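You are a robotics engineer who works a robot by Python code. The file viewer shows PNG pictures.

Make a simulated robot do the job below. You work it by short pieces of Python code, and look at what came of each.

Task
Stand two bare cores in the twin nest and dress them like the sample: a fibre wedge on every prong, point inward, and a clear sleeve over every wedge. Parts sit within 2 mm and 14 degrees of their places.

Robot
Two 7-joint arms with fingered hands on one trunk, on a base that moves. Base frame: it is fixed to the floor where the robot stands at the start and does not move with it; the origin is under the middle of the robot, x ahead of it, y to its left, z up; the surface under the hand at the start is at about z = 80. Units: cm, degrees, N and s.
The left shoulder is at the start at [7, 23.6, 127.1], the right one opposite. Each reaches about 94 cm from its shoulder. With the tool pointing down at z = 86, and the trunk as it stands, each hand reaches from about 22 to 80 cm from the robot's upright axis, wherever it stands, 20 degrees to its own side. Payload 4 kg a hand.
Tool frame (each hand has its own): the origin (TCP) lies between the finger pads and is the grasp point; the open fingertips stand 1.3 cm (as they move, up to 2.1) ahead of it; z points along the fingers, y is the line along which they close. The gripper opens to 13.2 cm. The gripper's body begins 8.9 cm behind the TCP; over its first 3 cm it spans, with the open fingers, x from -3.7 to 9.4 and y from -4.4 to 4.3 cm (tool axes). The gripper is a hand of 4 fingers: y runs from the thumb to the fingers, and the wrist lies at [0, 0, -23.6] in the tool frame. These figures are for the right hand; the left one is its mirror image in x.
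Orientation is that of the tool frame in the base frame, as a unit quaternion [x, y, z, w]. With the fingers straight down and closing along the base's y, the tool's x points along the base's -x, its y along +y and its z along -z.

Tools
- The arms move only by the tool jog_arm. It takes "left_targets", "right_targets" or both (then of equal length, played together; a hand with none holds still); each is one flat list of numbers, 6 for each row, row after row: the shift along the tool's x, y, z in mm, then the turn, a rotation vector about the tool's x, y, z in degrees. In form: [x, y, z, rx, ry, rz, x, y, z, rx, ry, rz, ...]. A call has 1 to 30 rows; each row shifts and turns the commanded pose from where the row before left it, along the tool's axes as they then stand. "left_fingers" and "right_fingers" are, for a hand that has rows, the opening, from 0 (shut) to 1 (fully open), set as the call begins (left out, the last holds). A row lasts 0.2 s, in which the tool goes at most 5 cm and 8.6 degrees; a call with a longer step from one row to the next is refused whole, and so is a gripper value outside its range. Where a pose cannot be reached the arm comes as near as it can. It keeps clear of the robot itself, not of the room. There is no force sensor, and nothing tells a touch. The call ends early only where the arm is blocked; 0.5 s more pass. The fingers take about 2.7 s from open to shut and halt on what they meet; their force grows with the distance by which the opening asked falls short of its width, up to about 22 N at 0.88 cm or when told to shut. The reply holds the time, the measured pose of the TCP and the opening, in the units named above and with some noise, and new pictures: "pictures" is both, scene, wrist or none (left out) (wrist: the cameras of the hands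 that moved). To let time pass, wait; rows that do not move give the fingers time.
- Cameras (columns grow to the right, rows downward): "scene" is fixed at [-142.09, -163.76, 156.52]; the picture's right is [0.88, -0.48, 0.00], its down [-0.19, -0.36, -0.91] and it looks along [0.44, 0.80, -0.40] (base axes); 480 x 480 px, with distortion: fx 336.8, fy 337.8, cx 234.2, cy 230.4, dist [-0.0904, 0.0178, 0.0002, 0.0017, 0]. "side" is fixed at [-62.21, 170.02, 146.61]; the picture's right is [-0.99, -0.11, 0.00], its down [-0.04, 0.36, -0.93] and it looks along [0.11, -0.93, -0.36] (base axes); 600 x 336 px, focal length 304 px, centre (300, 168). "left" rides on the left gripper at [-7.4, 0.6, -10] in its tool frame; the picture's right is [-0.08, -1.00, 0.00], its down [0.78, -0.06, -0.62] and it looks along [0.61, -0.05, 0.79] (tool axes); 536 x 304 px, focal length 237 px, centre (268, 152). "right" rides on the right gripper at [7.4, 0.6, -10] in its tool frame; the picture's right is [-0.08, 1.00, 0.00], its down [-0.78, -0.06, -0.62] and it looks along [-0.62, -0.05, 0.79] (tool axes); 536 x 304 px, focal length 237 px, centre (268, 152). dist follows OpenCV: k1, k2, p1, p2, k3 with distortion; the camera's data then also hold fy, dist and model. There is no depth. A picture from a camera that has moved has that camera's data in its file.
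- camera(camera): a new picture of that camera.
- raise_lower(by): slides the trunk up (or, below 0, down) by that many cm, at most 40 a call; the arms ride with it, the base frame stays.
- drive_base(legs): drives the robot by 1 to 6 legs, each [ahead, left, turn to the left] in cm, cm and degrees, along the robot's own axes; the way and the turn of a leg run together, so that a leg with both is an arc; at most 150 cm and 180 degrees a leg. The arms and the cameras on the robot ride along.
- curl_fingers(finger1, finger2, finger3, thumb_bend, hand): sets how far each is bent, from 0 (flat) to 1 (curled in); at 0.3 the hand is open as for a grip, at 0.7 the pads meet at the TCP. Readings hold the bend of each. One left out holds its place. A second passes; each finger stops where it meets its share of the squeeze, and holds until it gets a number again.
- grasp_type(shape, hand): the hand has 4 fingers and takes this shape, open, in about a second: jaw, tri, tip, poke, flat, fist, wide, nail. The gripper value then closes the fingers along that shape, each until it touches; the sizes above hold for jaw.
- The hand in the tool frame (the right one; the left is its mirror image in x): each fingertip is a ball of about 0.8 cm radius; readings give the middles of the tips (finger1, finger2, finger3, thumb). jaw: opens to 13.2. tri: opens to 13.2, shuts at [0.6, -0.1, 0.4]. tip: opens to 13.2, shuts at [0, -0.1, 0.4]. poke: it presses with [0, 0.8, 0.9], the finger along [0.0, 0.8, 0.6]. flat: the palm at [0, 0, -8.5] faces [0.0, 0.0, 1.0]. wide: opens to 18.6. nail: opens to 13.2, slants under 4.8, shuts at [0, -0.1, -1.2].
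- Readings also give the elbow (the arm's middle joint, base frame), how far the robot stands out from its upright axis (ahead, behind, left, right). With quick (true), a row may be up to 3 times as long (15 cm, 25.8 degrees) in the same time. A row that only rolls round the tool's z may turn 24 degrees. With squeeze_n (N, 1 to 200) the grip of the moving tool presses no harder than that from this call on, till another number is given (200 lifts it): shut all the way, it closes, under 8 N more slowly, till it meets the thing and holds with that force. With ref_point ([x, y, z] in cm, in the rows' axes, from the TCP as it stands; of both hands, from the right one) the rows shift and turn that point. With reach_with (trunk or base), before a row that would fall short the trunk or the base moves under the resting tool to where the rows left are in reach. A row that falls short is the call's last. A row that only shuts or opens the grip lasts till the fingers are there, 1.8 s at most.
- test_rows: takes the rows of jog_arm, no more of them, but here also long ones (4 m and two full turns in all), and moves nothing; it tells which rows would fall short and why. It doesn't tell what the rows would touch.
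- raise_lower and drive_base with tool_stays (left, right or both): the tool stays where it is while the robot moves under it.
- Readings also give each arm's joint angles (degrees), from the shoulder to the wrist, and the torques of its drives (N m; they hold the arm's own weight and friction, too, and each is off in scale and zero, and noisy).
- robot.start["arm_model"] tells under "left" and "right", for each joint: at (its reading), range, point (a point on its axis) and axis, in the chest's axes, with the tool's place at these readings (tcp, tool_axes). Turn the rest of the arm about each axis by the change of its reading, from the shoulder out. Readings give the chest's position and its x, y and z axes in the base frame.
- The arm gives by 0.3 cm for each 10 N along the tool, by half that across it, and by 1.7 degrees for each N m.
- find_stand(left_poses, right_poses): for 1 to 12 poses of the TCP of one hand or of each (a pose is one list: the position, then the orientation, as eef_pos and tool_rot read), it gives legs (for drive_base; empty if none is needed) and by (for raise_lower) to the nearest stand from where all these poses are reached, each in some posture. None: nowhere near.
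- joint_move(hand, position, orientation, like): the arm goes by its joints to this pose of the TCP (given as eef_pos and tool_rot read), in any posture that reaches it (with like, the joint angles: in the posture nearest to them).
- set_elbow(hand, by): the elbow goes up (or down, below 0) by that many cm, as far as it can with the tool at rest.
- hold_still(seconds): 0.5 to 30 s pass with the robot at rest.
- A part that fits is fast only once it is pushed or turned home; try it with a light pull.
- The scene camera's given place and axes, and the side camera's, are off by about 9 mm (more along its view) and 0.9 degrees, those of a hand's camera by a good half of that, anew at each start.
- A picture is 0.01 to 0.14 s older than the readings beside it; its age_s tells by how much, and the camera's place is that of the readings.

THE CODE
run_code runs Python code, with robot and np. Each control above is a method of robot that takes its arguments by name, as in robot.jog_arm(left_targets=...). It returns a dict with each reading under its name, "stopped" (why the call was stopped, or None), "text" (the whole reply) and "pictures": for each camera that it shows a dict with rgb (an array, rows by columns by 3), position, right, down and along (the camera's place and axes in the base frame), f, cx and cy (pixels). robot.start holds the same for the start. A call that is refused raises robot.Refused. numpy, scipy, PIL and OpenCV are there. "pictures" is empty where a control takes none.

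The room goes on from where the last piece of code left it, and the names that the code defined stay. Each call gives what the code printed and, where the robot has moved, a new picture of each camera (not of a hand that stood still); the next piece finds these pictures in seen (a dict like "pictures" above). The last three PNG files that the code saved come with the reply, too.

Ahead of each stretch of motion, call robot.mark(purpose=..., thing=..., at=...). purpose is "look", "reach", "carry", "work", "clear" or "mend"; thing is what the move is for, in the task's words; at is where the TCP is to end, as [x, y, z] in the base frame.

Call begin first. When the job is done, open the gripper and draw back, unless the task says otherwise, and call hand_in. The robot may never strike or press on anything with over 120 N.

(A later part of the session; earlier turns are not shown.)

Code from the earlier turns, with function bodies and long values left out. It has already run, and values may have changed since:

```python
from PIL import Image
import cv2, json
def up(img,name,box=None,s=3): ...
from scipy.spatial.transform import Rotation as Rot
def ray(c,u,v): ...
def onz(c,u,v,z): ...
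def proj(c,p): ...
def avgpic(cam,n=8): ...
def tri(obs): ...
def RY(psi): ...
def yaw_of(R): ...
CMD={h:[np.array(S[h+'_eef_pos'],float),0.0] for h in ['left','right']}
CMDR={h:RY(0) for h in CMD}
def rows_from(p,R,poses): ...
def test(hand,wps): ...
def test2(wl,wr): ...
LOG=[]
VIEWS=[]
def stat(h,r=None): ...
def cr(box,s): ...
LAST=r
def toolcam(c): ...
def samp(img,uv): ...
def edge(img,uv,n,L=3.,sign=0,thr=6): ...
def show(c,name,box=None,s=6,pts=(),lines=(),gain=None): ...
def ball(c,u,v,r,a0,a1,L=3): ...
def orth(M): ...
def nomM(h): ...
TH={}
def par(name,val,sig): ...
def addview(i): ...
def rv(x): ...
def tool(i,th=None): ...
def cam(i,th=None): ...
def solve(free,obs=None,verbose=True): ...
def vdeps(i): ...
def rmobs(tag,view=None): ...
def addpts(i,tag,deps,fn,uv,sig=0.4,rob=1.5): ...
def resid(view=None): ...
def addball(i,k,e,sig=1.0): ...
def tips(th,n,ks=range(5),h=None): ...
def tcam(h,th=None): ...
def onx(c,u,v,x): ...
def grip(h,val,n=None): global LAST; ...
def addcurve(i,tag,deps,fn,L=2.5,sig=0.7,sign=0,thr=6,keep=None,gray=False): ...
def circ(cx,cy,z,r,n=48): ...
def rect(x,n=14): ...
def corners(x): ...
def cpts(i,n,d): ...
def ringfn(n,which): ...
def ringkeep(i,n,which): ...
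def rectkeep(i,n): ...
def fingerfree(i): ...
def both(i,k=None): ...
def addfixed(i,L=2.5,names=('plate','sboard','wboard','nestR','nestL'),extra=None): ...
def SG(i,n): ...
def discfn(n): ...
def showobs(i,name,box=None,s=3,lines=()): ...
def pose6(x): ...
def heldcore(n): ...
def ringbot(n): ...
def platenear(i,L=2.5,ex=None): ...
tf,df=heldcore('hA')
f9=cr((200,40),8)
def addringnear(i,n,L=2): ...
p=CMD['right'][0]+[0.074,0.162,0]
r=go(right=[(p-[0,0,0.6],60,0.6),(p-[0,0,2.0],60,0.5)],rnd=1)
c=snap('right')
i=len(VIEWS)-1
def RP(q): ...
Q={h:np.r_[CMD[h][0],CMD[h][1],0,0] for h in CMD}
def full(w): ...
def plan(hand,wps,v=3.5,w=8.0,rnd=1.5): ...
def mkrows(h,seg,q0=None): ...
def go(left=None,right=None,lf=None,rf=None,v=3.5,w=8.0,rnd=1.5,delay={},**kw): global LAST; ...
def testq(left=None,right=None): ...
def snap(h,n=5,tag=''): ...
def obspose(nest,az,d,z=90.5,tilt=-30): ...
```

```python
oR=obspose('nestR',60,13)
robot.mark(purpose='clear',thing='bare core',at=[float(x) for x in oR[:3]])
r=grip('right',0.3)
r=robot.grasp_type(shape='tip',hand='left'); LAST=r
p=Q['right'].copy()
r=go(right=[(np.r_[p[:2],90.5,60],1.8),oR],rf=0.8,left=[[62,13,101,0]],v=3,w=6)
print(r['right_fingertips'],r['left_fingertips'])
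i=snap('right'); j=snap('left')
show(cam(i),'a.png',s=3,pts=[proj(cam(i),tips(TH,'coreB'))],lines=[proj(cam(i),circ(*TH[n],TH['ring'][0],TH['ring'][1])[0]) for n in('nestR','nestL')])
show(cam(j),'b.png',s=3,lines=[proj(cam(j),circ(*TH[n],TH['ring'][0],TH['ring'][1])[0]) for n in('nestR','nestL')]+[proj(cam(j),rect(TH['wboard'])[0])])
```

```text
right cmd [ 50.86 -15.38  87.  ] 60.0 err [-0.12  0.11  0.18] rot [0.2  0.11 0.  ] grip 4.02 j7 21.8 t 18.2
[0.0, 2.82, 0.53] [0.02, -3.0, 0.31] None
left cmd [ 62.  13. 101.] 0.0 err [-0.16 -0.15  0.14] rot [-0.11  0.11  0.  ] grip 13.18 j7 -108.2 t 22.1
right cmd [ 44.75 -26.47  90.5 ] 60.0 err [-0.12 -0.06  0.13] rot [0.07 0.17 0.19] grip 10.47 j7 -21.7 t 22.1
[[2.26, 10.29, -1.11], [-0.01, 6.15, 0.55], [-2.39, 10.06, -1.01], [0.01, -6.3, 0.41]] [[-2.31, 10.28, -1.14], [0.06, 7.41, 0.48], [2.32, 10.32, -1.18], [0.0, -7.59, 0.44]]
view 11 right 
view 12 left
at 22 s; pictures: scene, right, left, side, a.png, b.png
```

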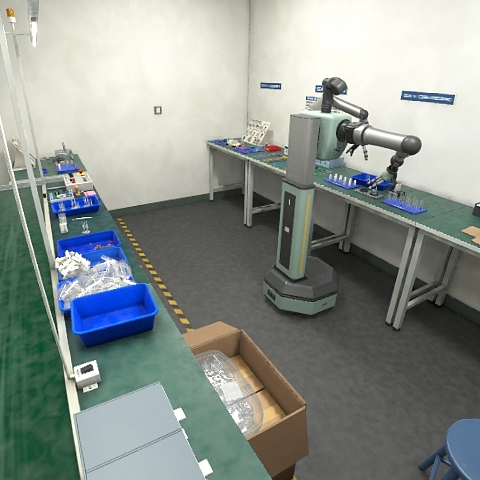

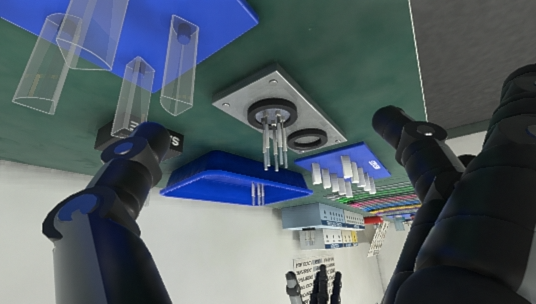

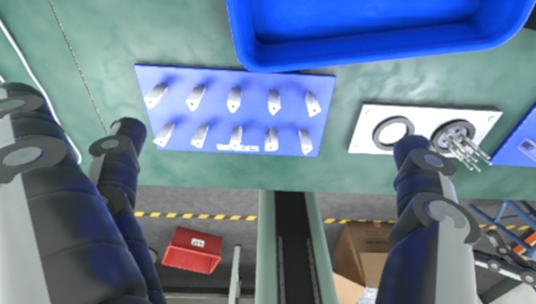

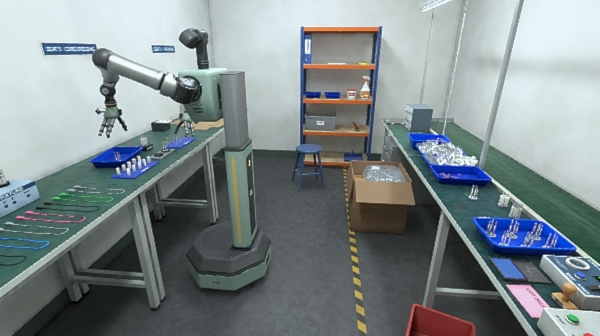

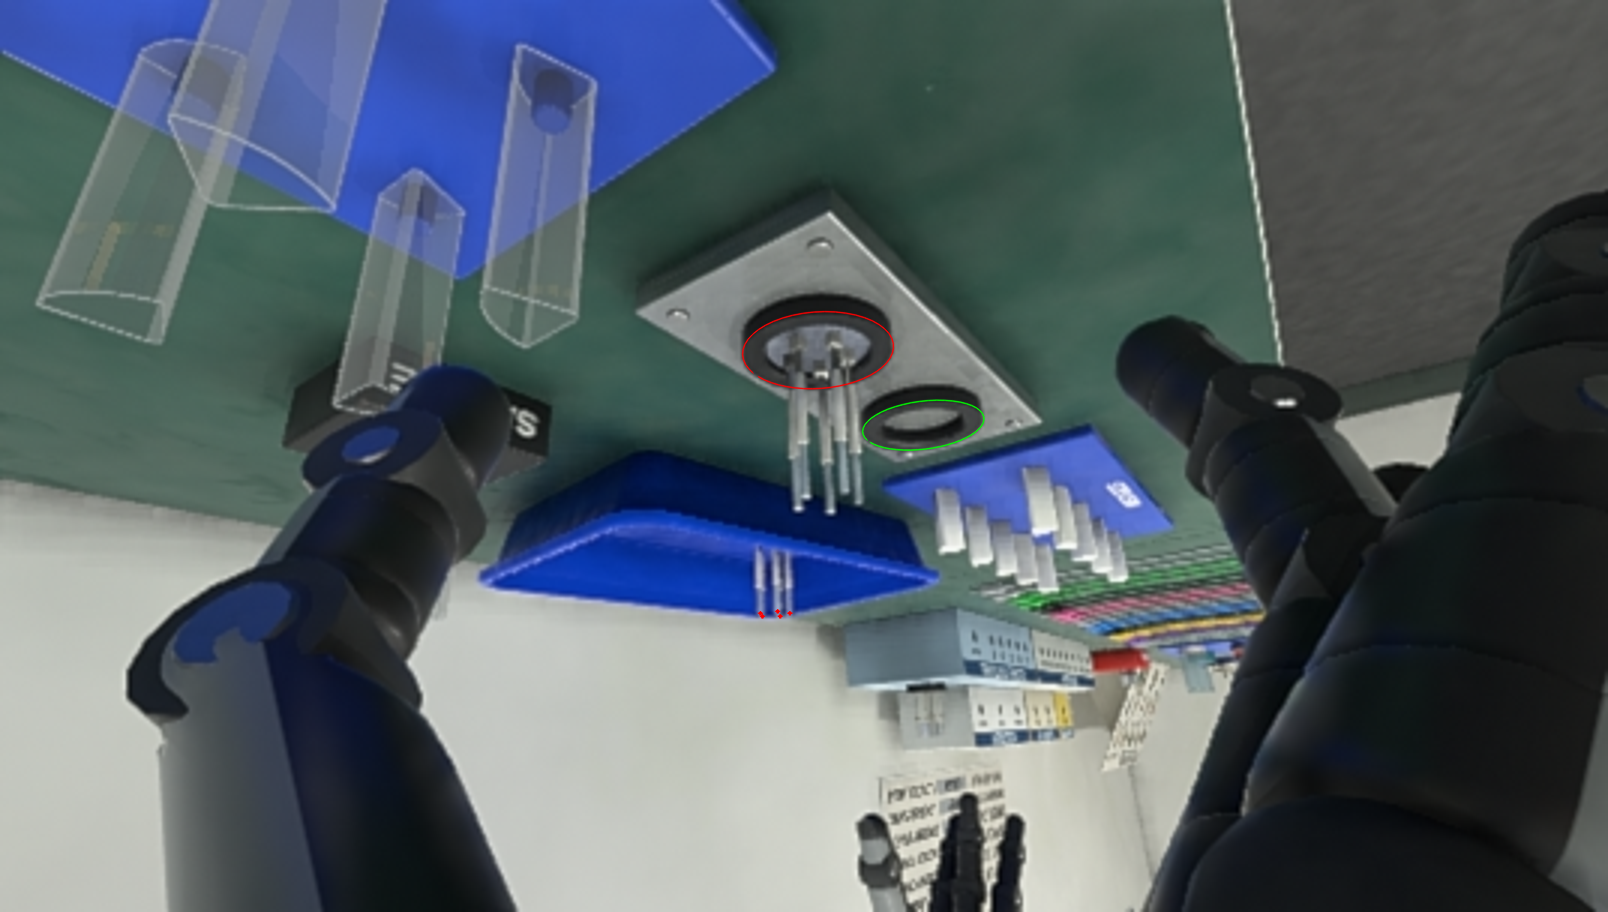

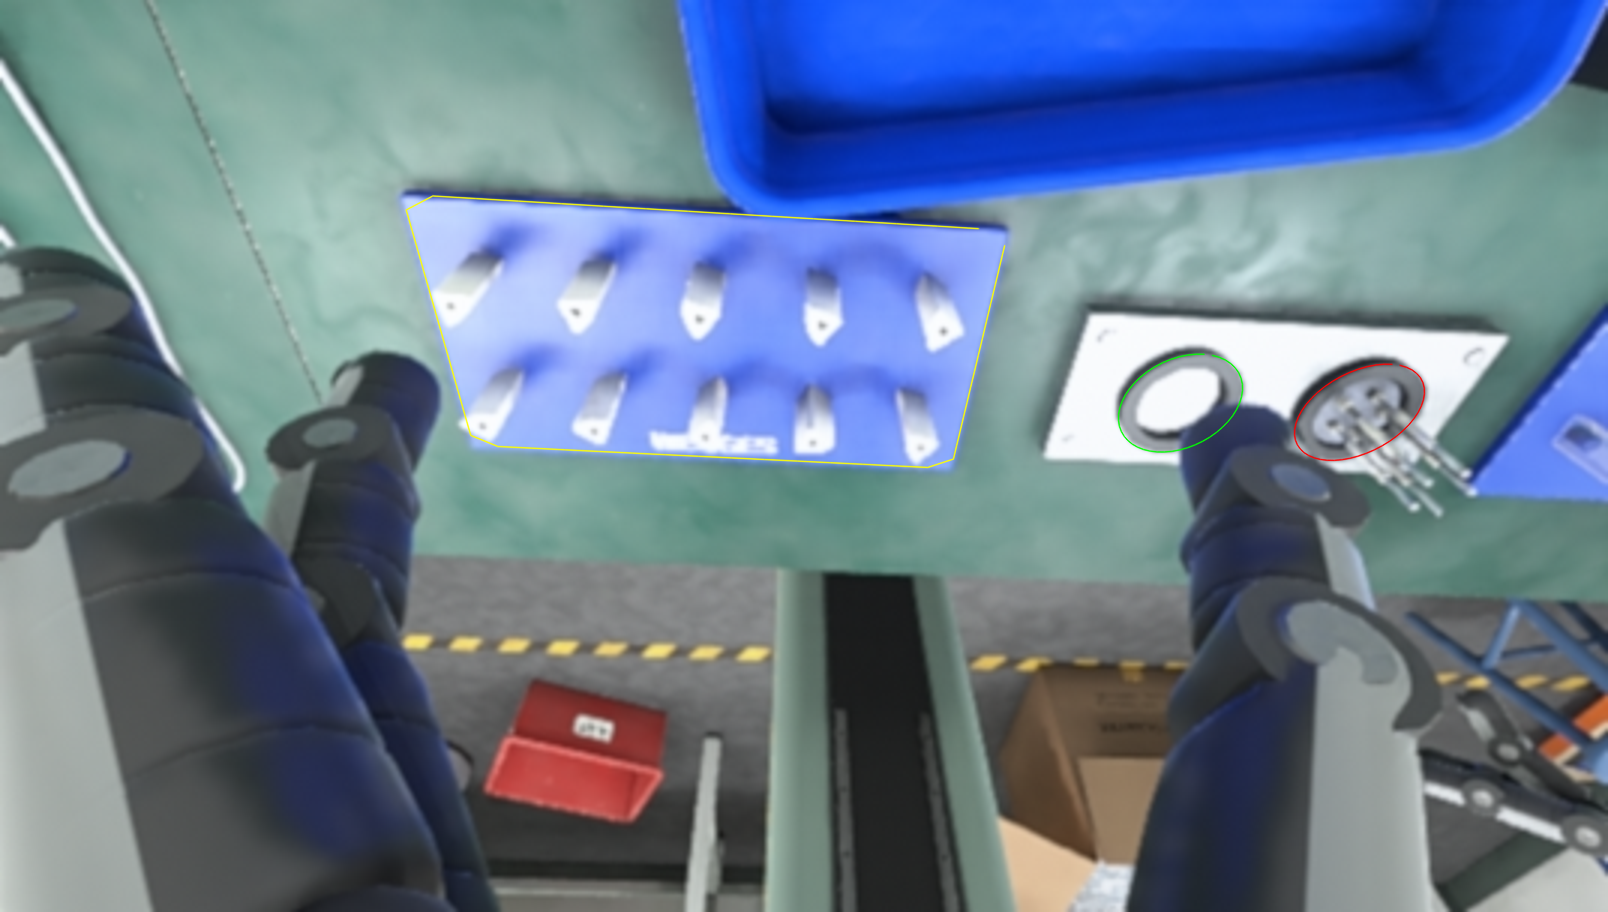

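```python
def autoball(i,k,a0,a1,L=4):
    c=VIEWS[i];h=c['hand'];tc=tcam(h);tip=np.array(c['read'][h+'_fingertips'][k]);uv=proj(tc,tip)[0]
    r=237*TH['rb'][0 if k<3 else 1]/((tip-tc['position'])@tc['along'])
    x,e=ball(c,uv[0],uv[1],r,a0,a1,L); addball(i,k,e); return x
print(autoball(12,1,-100,30),autoball(12,3,150,280),autoball(11,1,120,270),autoball(11,3,-80,20),autoball(7,1,120,270),autoball(7,3,-100,30))
par('coreR',[51.25,-15.2,81.75,62.6],np.array([1,1,1,20]))
for rep in range(2):
    for i in (11,12):
        addfixed(i,L=3 if rep==0 else 1.5); addringnear(i,'nestR');addringnear(i,'nestL')
    addringnear(3,'nestR');addringnear(3,'nestL')
    solve(list(TH),verbose=False)
resid(11);resid(12)
show(cam(11),'a.png',(235,90,315,180),12,pts=[proj(cam(11),tips(TH,'coreR'))])
show(cam(12),'b.png',(420,110,510,180),14,pts=[proj(cam(12),tips(TH,'coreR'))])
showobs(12,'c.png',(0,40,536,200),3)
```

```text
[130.78 133.63  15.94] [408.83 150.6   15.7 ] [387.13 121.71  15.01] [152.47 142.91  19.98] [318.91 126.68  15.63] [214.53 136.3   18.77]
11 ball1 25 rms 0.22 | 11 ball3 22 rms 1.47 | 11 plate 23 rms 0.35 | 11 sboard 18 rms 0.17 | 11 wboard 16 rms 0.60 | 11 nestRo 25 rms 0.27 | 11 nestRi 22 rms 0.46 | 11 nestLo 25 rms 0.20 | 11 nestLi 15 rms 0.15 | 11 nestRb 21 rms 0.10 | 11 nestLb 23 rms 0.20 | 
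12 ball1 25 rms 0.16 | 12 ball3 19 rms 0.70 | 12 plate 19 rms 0.49 | 12 sboard 4 rms 0.12 | 12 wboard 32 rms 0.23 | 12 nestRo 14 rms 0.48 | 12 nestRi 18 rms 0.47 | 12 nestLo 7 rms 0.33 | 12 nestLi 22 rms 0.36 | 12 nestRb 16 rms 0.45 | 12 nestLb 22 rms 0.47 |
at 22 s; pictures: a.png, b.png, c.png
```

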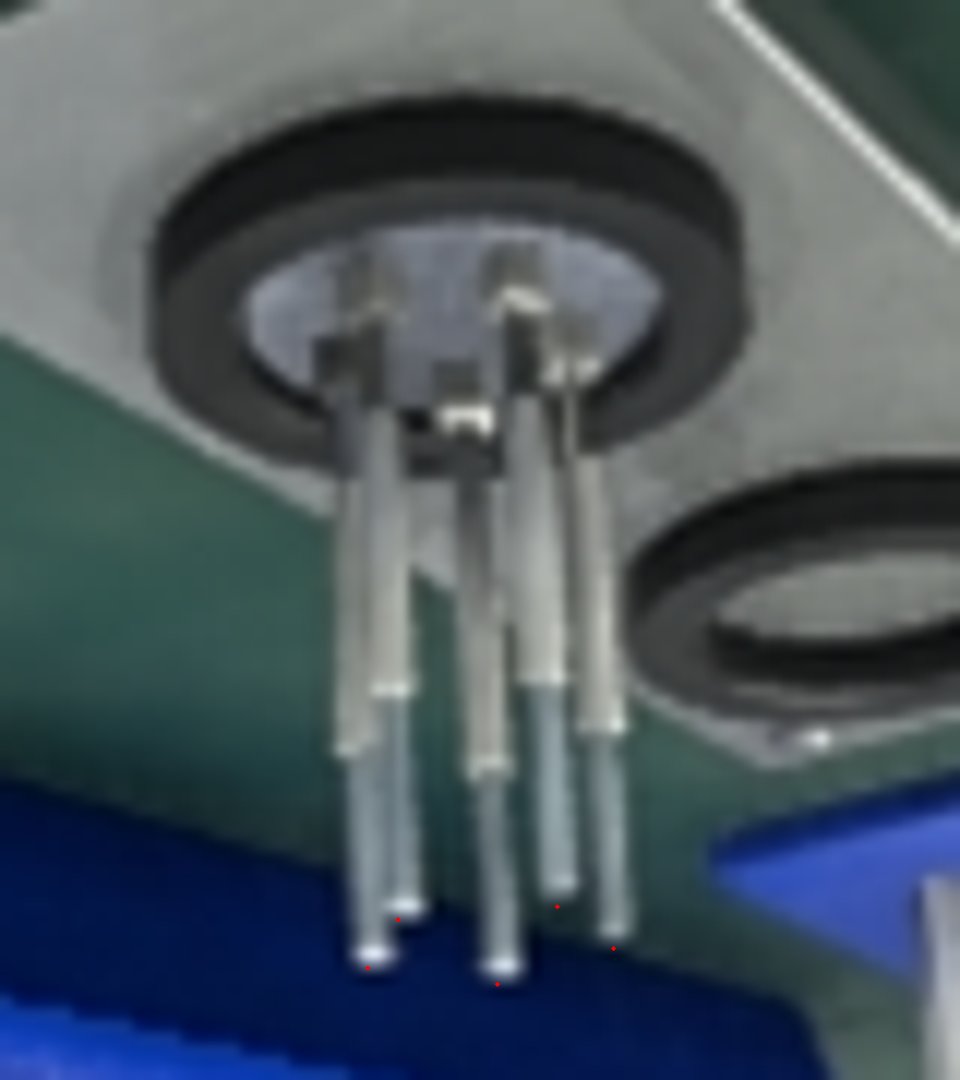

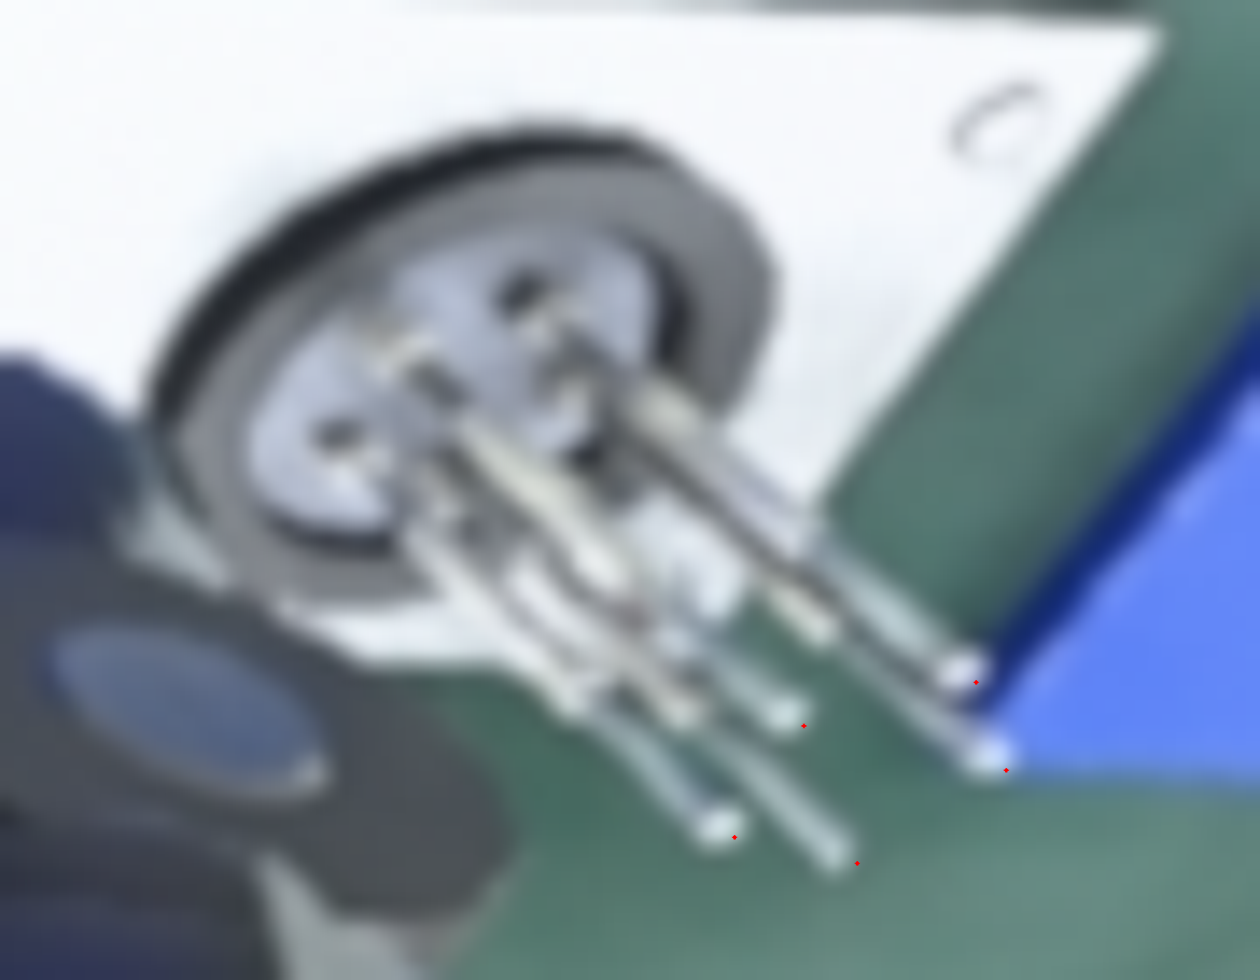

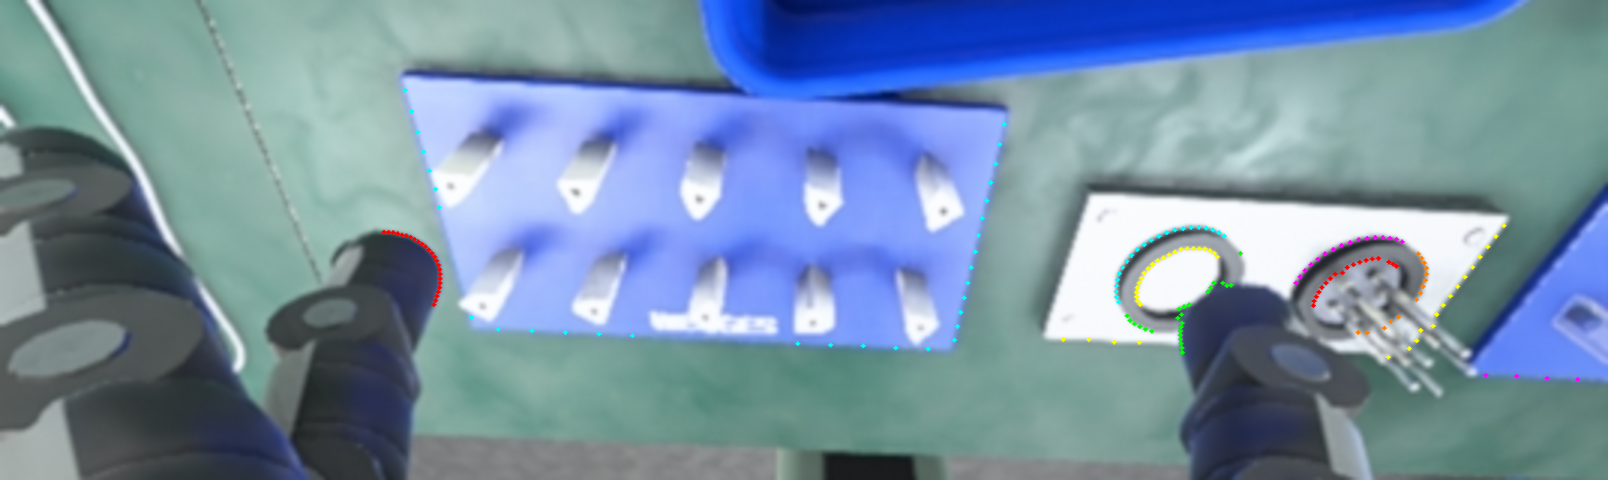

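```python
def clicks(i,tag,deps,fn,box,s,XY,sig=.3):
    uv=np.array([cr(box,s)(*p) for p in XY]); pr=proj(cam(i),fn(TH)); ks=[int(np.argmin(np.linalg.norm(pr-q,axis=1))) for q in uv]
    assert len(set(ks))==len(ks)
    addpts(i,tag,deps,lambda th:fn(th)[ks],uv,sig=sig)
clicks(11,'tipsR',['coreR','coredim'],lambda th:tips(th,'coreR'),(235,90),12,[(373,954),(404,905),(502,966),(560,888),(615,933)])
clicks(12,'tipsR',['coreR','coredim'],lambda th:tips(th,'coreR'),(420,110),14,[(717,825),(786,710),(836,852),(958,670),(988,756)])
rmobs('ball3',11); rmobs('ball3',12); print(autoball(3,3,170,300))
rmobs('nestRi',11);rmobs('nestRi',12)
solve(list(TH)); 
for i in range(len(VIEWS)):
    c=VIEWS[i];p,R=tool(i); print(i,c['hand'],'cmd',p-c['cmd'][0],'read',p-c['pr'],'campl',p-c['pc'])
```

```text
[413.93 154.93  20.5 ]
camright [-0.664, -0.086, -0.079, -0.17, -0.155, 0.356] +- [0.04 0.04 0.05 0.07 0.07 0.09]
camleft [0.187, 0.39, 0.246, 0.061, -0.069, -0.181] +- [0.05 0.05 0.06 0.09 0.13 0.11]
rb [0.773, 0.942] +- [0.02 0.02]
tip0right [0.0, 0.0, 0.0] +- [0.04 0.04 0.04]
tip1right [0.0, 0.028, -0.01] +- [0.03 0.03 0.04]
tip2right [0.0, 0.0, 0.0] +- [0.04 0.04 0.04]
tip3right [-0.003, 0.002, 0.034] +- [0.03 0.03 0.04]
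tip0left [0.0, 0.0, 0.0] +- [0.04 0.04 0.04]
tip1left [-0.024, 0.018, 0.005] +- [0.04 0.04 0.04]
tip2left [0.0, 0.0, 0.0] +- [0.04 0.04 0.04]
tip3left [0.02, -0.034, -0.038] +- [0.03 0.04 0.04]
coredim [1.158, 6.359, 2.025, 0.058] +- [0.01 0.05 0.01 0.04]
coreA [72.04, -0.291, 80.645, 8.597] +- [0.07 0.04 0.12 0.38]
coreB [69.905, 7.179, 80.574, 5.076] +- [0.06 0.07 0.13 0.59]
pA [66.074, -24.512, 82.87] +- [0.11 0.07 0.13]
pB [65.809, -16.212, 82.893] +- [0.11 0.06 0.14]
plate [51.121, -10.718, 81.166, 1.264, 8.434, 19.931] +- [0.04 0.04 0.06 0.12 0.03 0.04]
sboard [52.753, -38.218, 80.699, 1.235, 13.431, 26.02] +- [0.06 0.06 0.06 0.15 0.05 0.08]
wboard [51.579, 16.838, 80.633, 1.22, 13.45, 25.839] +- [0.06 0.06 0.07 0.15 0.07 0.07]
nestR [51.254, -15.193] +- [0.04 0.04]
nestL [51.067, -6.17] +- [0.04 0.04]
ring [81.98, 2.886, 2.091] +- [0.06 0.01 0.01]
hA [51.179, -15.332, 83.622, 62.67, -1.488, -0.987] +- [0.05 0.06 0.12 0.5  0.29 0.22]
coreR [51.274, -15.097, 81.56, 62.462] +- [0.04 0.05 0.07 0.66]
0 right cmd [-0.02  0.04 -0.04] read [-0.02  0.04 -0.04] campl [0.08 0.01 0.02]
1 left cmd [-0.05 -0.04  0.05] read [-0.05 -0.04  0.05] campl [ 0.   -0.01 -0.09]
2 right cmd [ 0.09 -0.02 -0.02] read [ 0.03 -0.07  0.03] campl [ 0.05  0.01 -0.  ]
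3 left cmd [ 0.07 -0.03  0.04] read [ 0.01 -0.01  0.06] campl [ 0.08  0.07 -0.05]
4 right cmd [-0.1  -0.05  0.02] read [ 0.07  0.01 -0.13] campl [-0.01 -0.07  0.06]
5 right cmd [-0.1  -0.01  0.06] read [ 0.08  0.04 -0.12] campl [ 0.01 -0.04  0.06]
6 right cmd [-0.04 -0.01  0.02] read [-0.01  0.06 -0.06] campl [0.06 0.05 0.09]
7 right cmd [-0.07  0.06 -0.  ] read [ 0.01 -0.05  0.02] campl [ 0.03 -0.   -0.03]
8 right cmd [-0.05  0.05  0.02] read [ 0.03 -0.05  0.02] campl [ 0.04  0.   -0.04]
9 right cmd [-0.04  0.01  0.05] read [-0.06 -0.07 -0.04] campl [-0.05  0.18 -0.04]
10 right cmd [-0.07  0.03  0.12] read [ 0.04 -0.09 -0.06] campl [ 0.03  0.06 -0.05]
11 right cmd [-0.07 -0.1   0.01] read [ 0.05 -0.04 -0.12] campl [-0.01  0.08 -0.03]
12 left cmd [-0.16 -0.04  0.18] read [0.   0.11 0.04] campl [ 0.11 -0.07 -0.08]
at 22 s; pictures: none, as the robot has not moved
```

```python
robot.mark(purpose='reach',thing='bare core',at=[69.4,7.27,86.1])
r=go(left=[[69.45,7.3,92.5,5.1],([69.45,7.3,89.3,5.1],2)],lf=0.28,v=3)
i=snap('left')
show(cam(i),'a.png',(160,40,380,190),7,pts=[proj(cam(i),tips(TH,'coreB'))]); print(r['left_fingertips'])
```

```text
left cmd [69.45  7.3  89.3 ] 5.1 err [-0.06 -0.02  0.14] rot [-0.02  0.34 -0.06] grip 4.0 j7 -110.5 t 24.2
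view 13 left 
[[-2.31, 10.28, -1.14], [0.0, 2.62, 0.62], [2.32, 10.32, -1.18], [-0.01, -3.26, 0.36]]
at 24 s; pictures: scene, left, side, a.png
```

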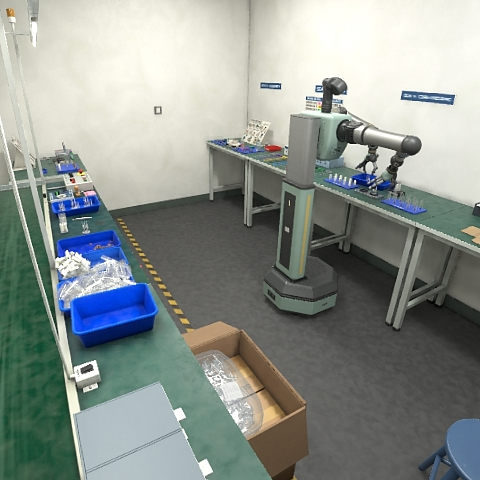

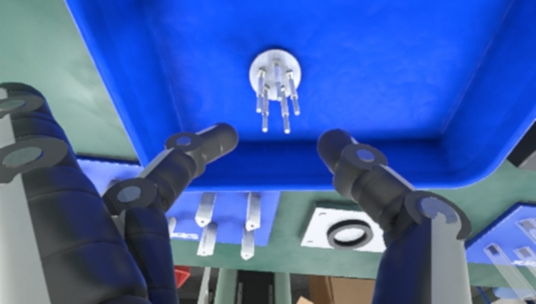

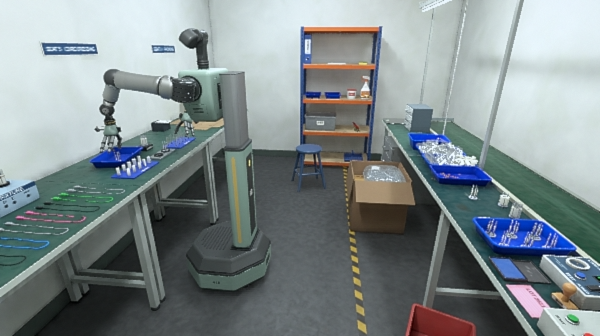

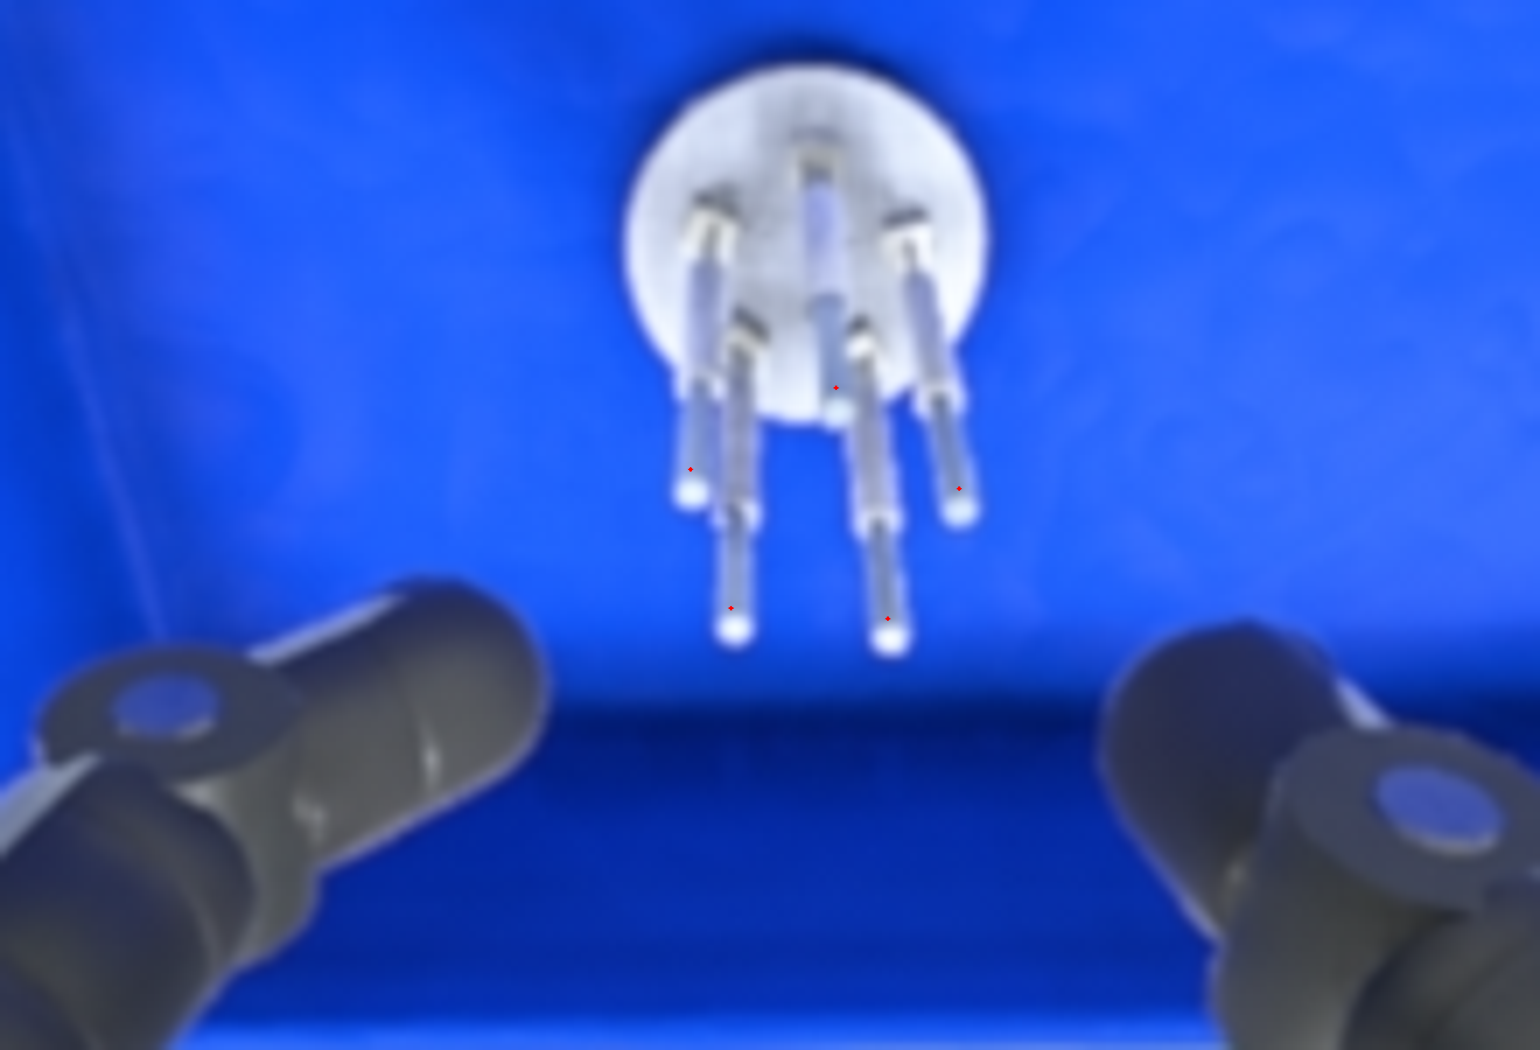

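```python
clicks(13,'tipsB',['coreB','coredim'],lambda th:tips(th,'coreB'),(160,40),7,[(691,493),(734,627),(890,637),(959,510),(838,409)])
print(autoball(13,1,-90,60),autoball(13,3,150,280))
solve(list(TH),verbose=False)
for rep in range(2):
    addcurve(13,'discB',['coreB','coredim'],discfn('coreB'),L=3 if rep==0 else 1.5,keep=both(13),thr=20)
    addfixed(13,L=3 if rep==0 else 1.5,names=('plate','nestL','wboard')); addringnear(13,'nestL')
    solve(list(TH),verbose=rep)
resid(13); i=13;c=VIEWS[i];p,R=tool(i); print(i,c['hand'],'cmd',p-c['cmd'][0],'read',p-c['pr'],'campl',p-c['pc'],TH['v13'])
showobs(13,'a.png',(140,30,420,280),5)
```

```text
[221.66 138.92  16.14] [336.31 148.22  19.06]
camright [-0.634, -0.085, -0.095, -0.166, -0.153, 0.345] +- [0.03 0.04 0.04 0.07 0.07 0.09]
camleft [0.112, 0.362, 0.263, 0.021, 0.04, -0.093] +- [0.04 0.04 0.04 0.07 0.1  0.09]
rb [0.782, 0.957] +- [0.02 0.02]
tip0right [0.0, 0.0, 0.0] +- [0.04 0.04 0.04]
tip1right [0.016, 0.045, -0.011] +- [0.03 0.03 0.03]
tip2right [0.0, 0.0, 0.0] +- [0.04 0.04 0.04]
tip3right [0.003, -0.014, 0.037] +- [0.03 0.03 0.04]
tip0left [0.0, 0.0, 0.0] +- [0.04 0.04 0.04]
tip1left [-0.011, 0.02, 0.001] +- [0.03 0.03 0.03]
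tip2left [0.0, 0.0, 0.0] +- [0.04 0.04 0.04]
tip3left [-0.016, -0.035, -0.036] +- [0.03 0.03 0.03]
coredim [1.157, 6.349, 2.023, 0.05] +- [0.01 0.03 0.01 0.04]
coreA [71.982, -0.291, 80.694, 8.609] +- [0.04 0.04 0.08 0.38]
coreB [69.836, 7.159, 80.654, 5.227] +- [0.04 0.04 0.07 0.35]
pA [66.069, -24.53, 82.855] +- [0.11 0.06 0.13]
pB [65.801, -16.221, 82.875] +- [0.11 0.06 0.14]
plate [51.108, -10.726, 81.147, 1.244, 8.436, 19.939] +- [0.04 0.04 0.05 0.12 0.03 0.04]
sboard [52.734, -38.25, 80.683, 1.251, 13.449, 26.038] +- [0.06 0.06 0.06 0.14 0.05 0.08]
wboard [51.573, 16.835, 80.641, 1.143, 13.417, 25.845] +- [0.05 0.05 0.07 0.14 0.06 0.06]
nestR [51.239, -15.205] +- [0.04 0.04]
nestL [51.054, -6.178] +- [0.04 0.04]
ring [81.955, 2.889, 2.093] +- [0.05 0.01 0.01]
hA [51.155, -15.358, 83.638, 62.678, -1.492, -0.984] +- [0.04 0.05 0.09 0.5  0.28 0.22]
coreR [51.261, -15.113, 81.553, 62.444] +- [0.04 0.05 0.06 0.66]
13 tipsB 10 rms 0.16 | 13 ball1 25 rms 1.00 | 13 ball3 25 rms 0.53 | 13 discB 45 rms 0.32 | 13 plate 6 rms 0.30 | 13 nestLo 12 rms 0.15 | 13 nestLi 15 rms 0.33 | 13 wboard 17 rms 0.30 | 13 nestLb 14 rms 0.35 | 
13 left cmd [-0.09  0.03  0.1 ] read [-0.03  0.05 -0.04] campl [ 0.2  -0.   -0.07] [ 0.02  0.03 -0.01  0.01  0.04 -0.08]
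at 24 s; pictures: a.png
```

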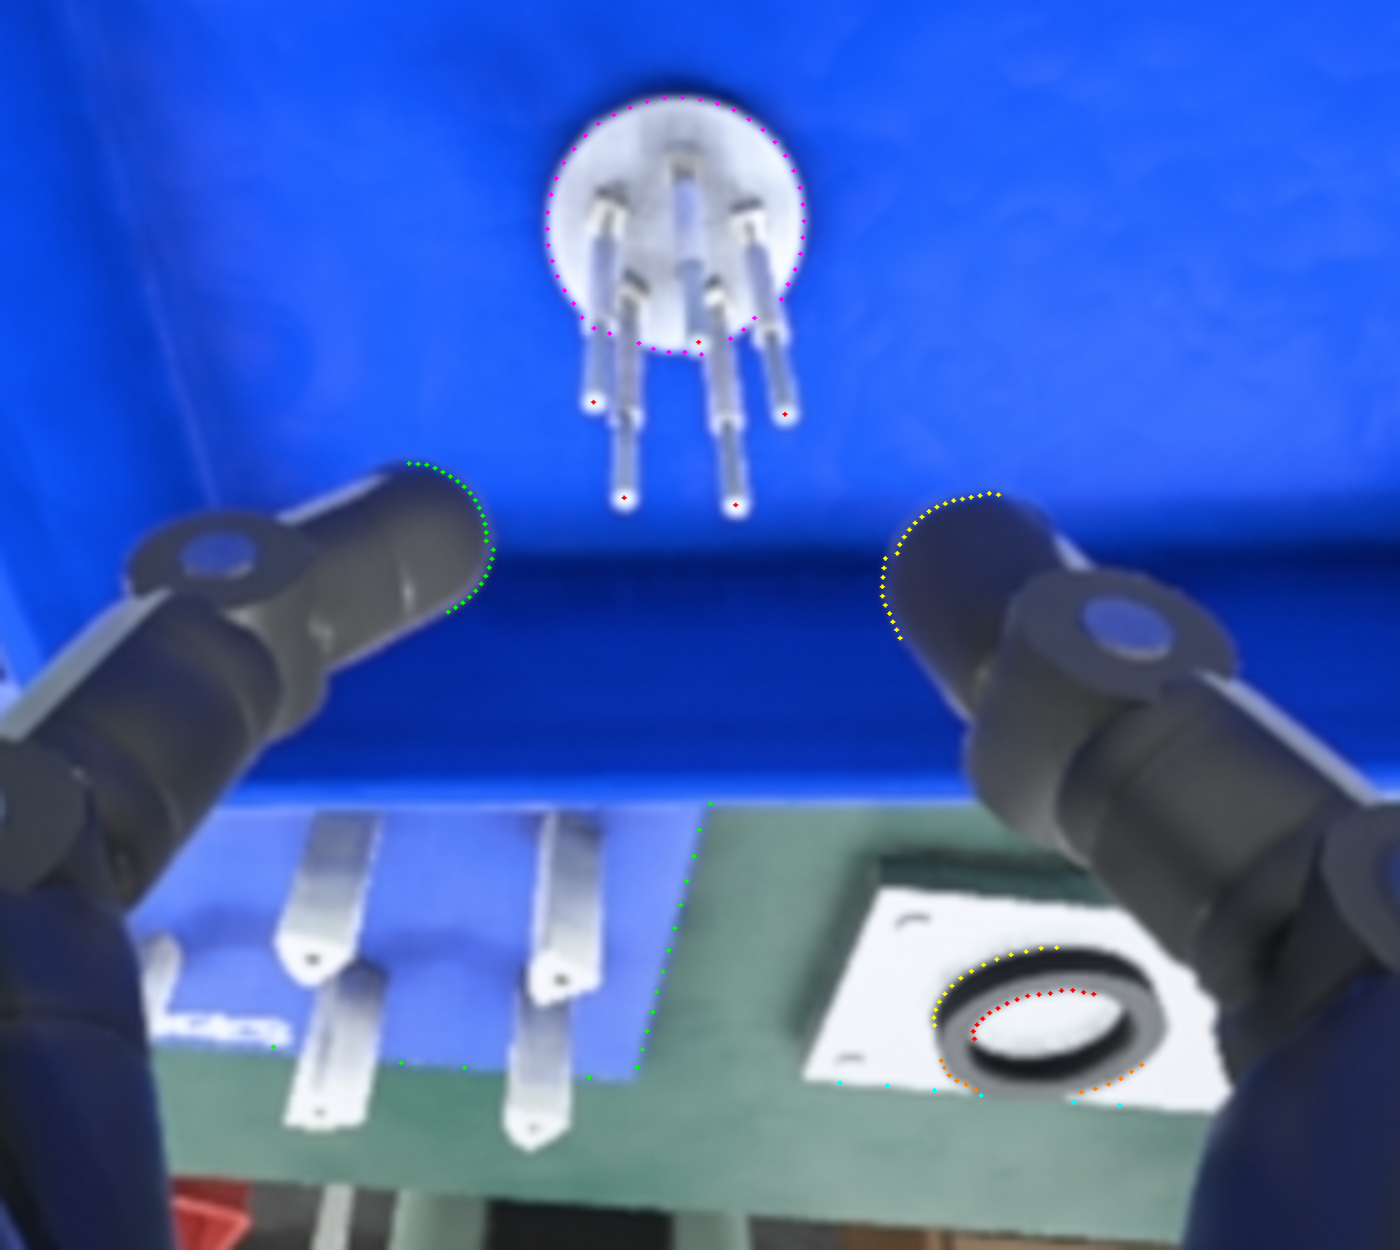

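```python
r=go(left=[([69.41,7.3,86.1,5.2],1.6)],lf=0.22,rnd=1)
r=grip('left',0.06,10); print(r['left_fingertips'])
i=snap('left')
show(cam(i),'a.png',(170,50,390,200),7,pts=[proj(cam(i),tips(TH,'coreB'))])
```

```text
left cmd [69.41  7.3  86.1 ] 5.2 err [-0.13 -0.12  0.14] rot [-0.02  0.34 -0.16] grip 2.92 j7 -112.3 t 25.5
left cmd [69.41  7.3  86.1 ] 5.2 err [-0.12 -0.13  0.16] rot [-0.02  0.34 -0.16] grip 1.31 j7 -112.3 t 27.2
[0.04, 1.3, 0.43] [0.04, -1.47, 0.3] None
[[-2.3, 9.2, -0.4], [0.04, 1.3, 0.43], [2.35, 9.21, -0.4], [0.04, -1.47, 0.3]]
view 14 left
at 27 s; pictures: scene, left, side, a.png
```

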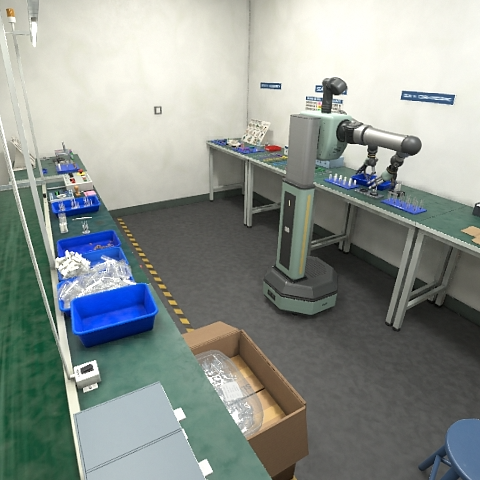

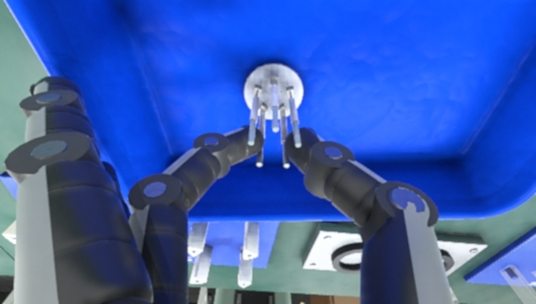

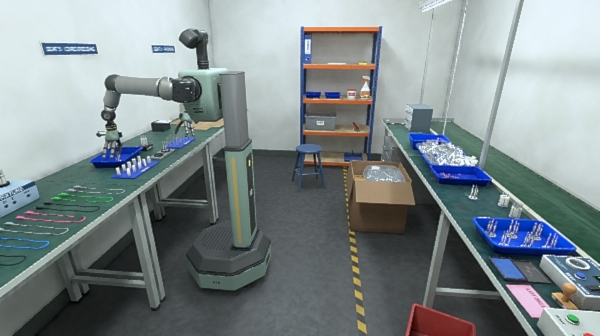

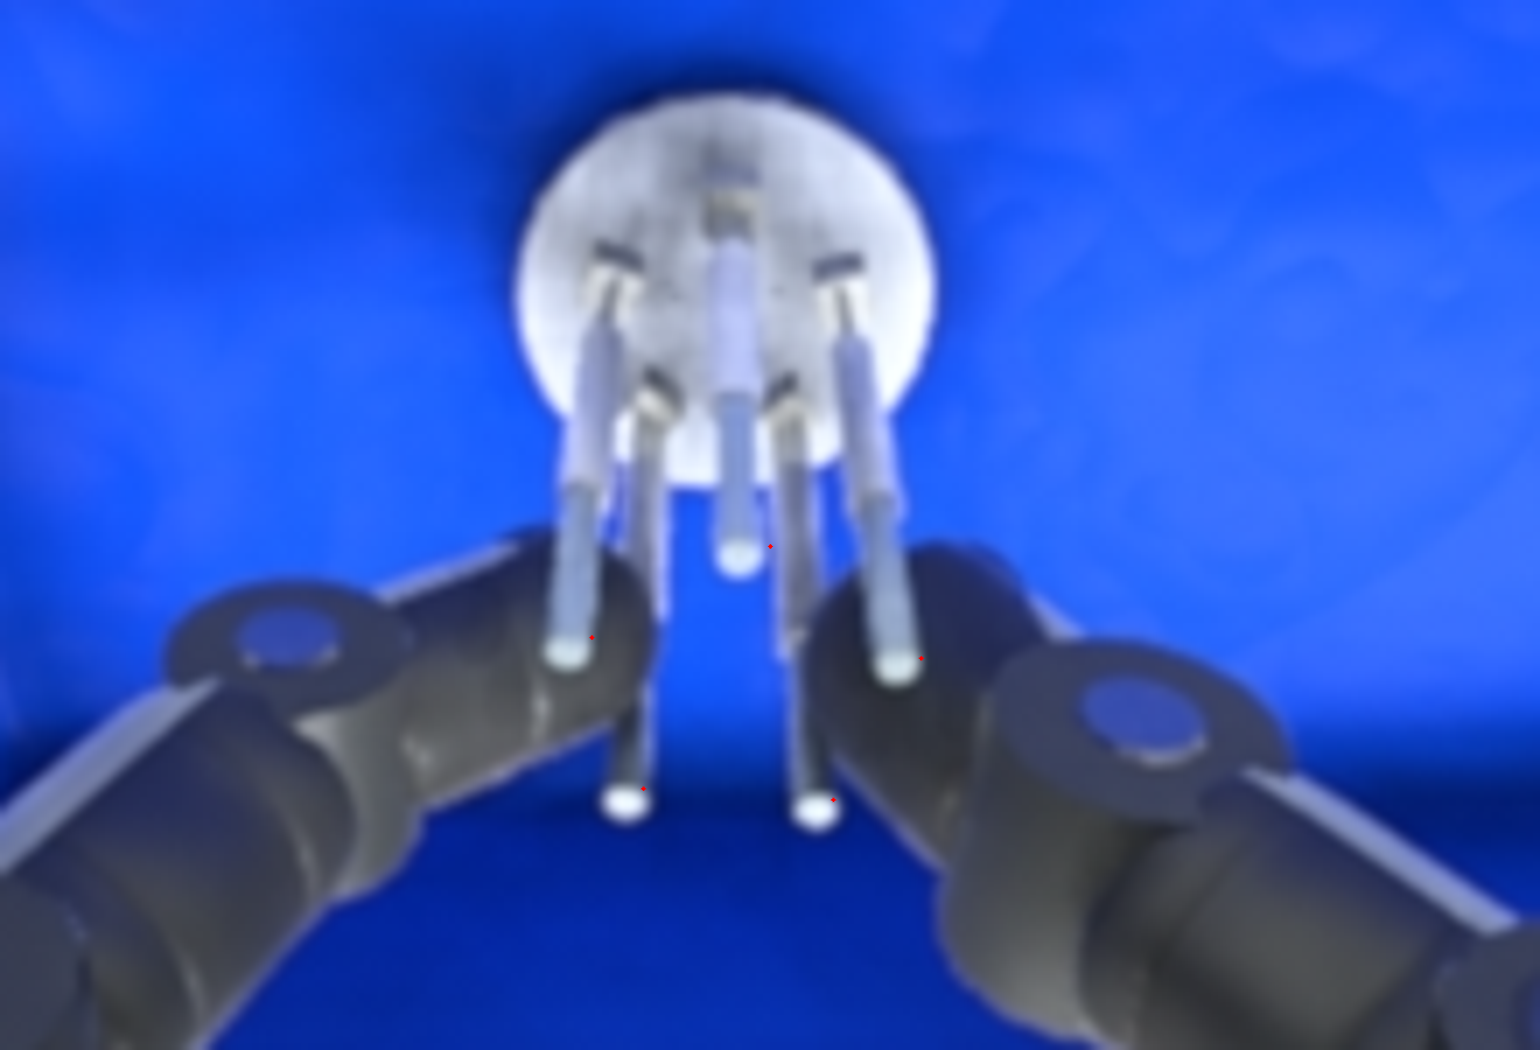

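```python
print(tri([(cam(0),*cr((400,0),9)(808,610)),(cam(2),1553/3,37/3),(cam(12),919/3,447/3),(cam(3),1013/3,147/3),(cam(13),*cr((140,30),5)(533,1128))]))
print(tri([(cam(0),*cr((400,0),9)(961,957)),(cam(2),1476/3,199/3),(cam(12),943/3,330/3),(cam(13),*cr((140,30),5)(562,979))]))
def rectify(i,cx,cy,z,wx,wy,ppc=60,yaw=0):
    c=cam(i); a=(np.arange(int(wx*ppc))+.5)/ppc-wx/2; b=(np.arange(int(wy*ppc))+.5)/ppc-wy/2
    A,B=np.meshgrid(-a,-b,indexing='ij'); s,co=np.sin(np.radians(yaw)),np.cos(np.radians(yaw))
    P=np.stack([cx+co*A-s*B,cy+s*A+co*B,np.full(A.shape,z)],-1)
    uv=proj(c,P.reshape(-1,3)).reshape(A.shape+(2,)).astype(np.float32)-.5
    return cv2.remap(c['rgb'],uv[...,0],uv[...,1],cv2.INTER_CUBIC)
Image.fromarray(np.vstack([rectify(12,52.3,16.9,84.75,11,25),rectify(3,50,16.9,84.75,4,25)])).save('a.png')
Image.fromarray(np.hstack([rectify(k,52.3,9.4,84.75,10,8.5,60) for k in (0,2,13)])).save('b.png')
```

```text
[49.56  6.89 84.65]
[55.34  7.68 85.42]
at 27 s; pictures: a.png, b.png
```

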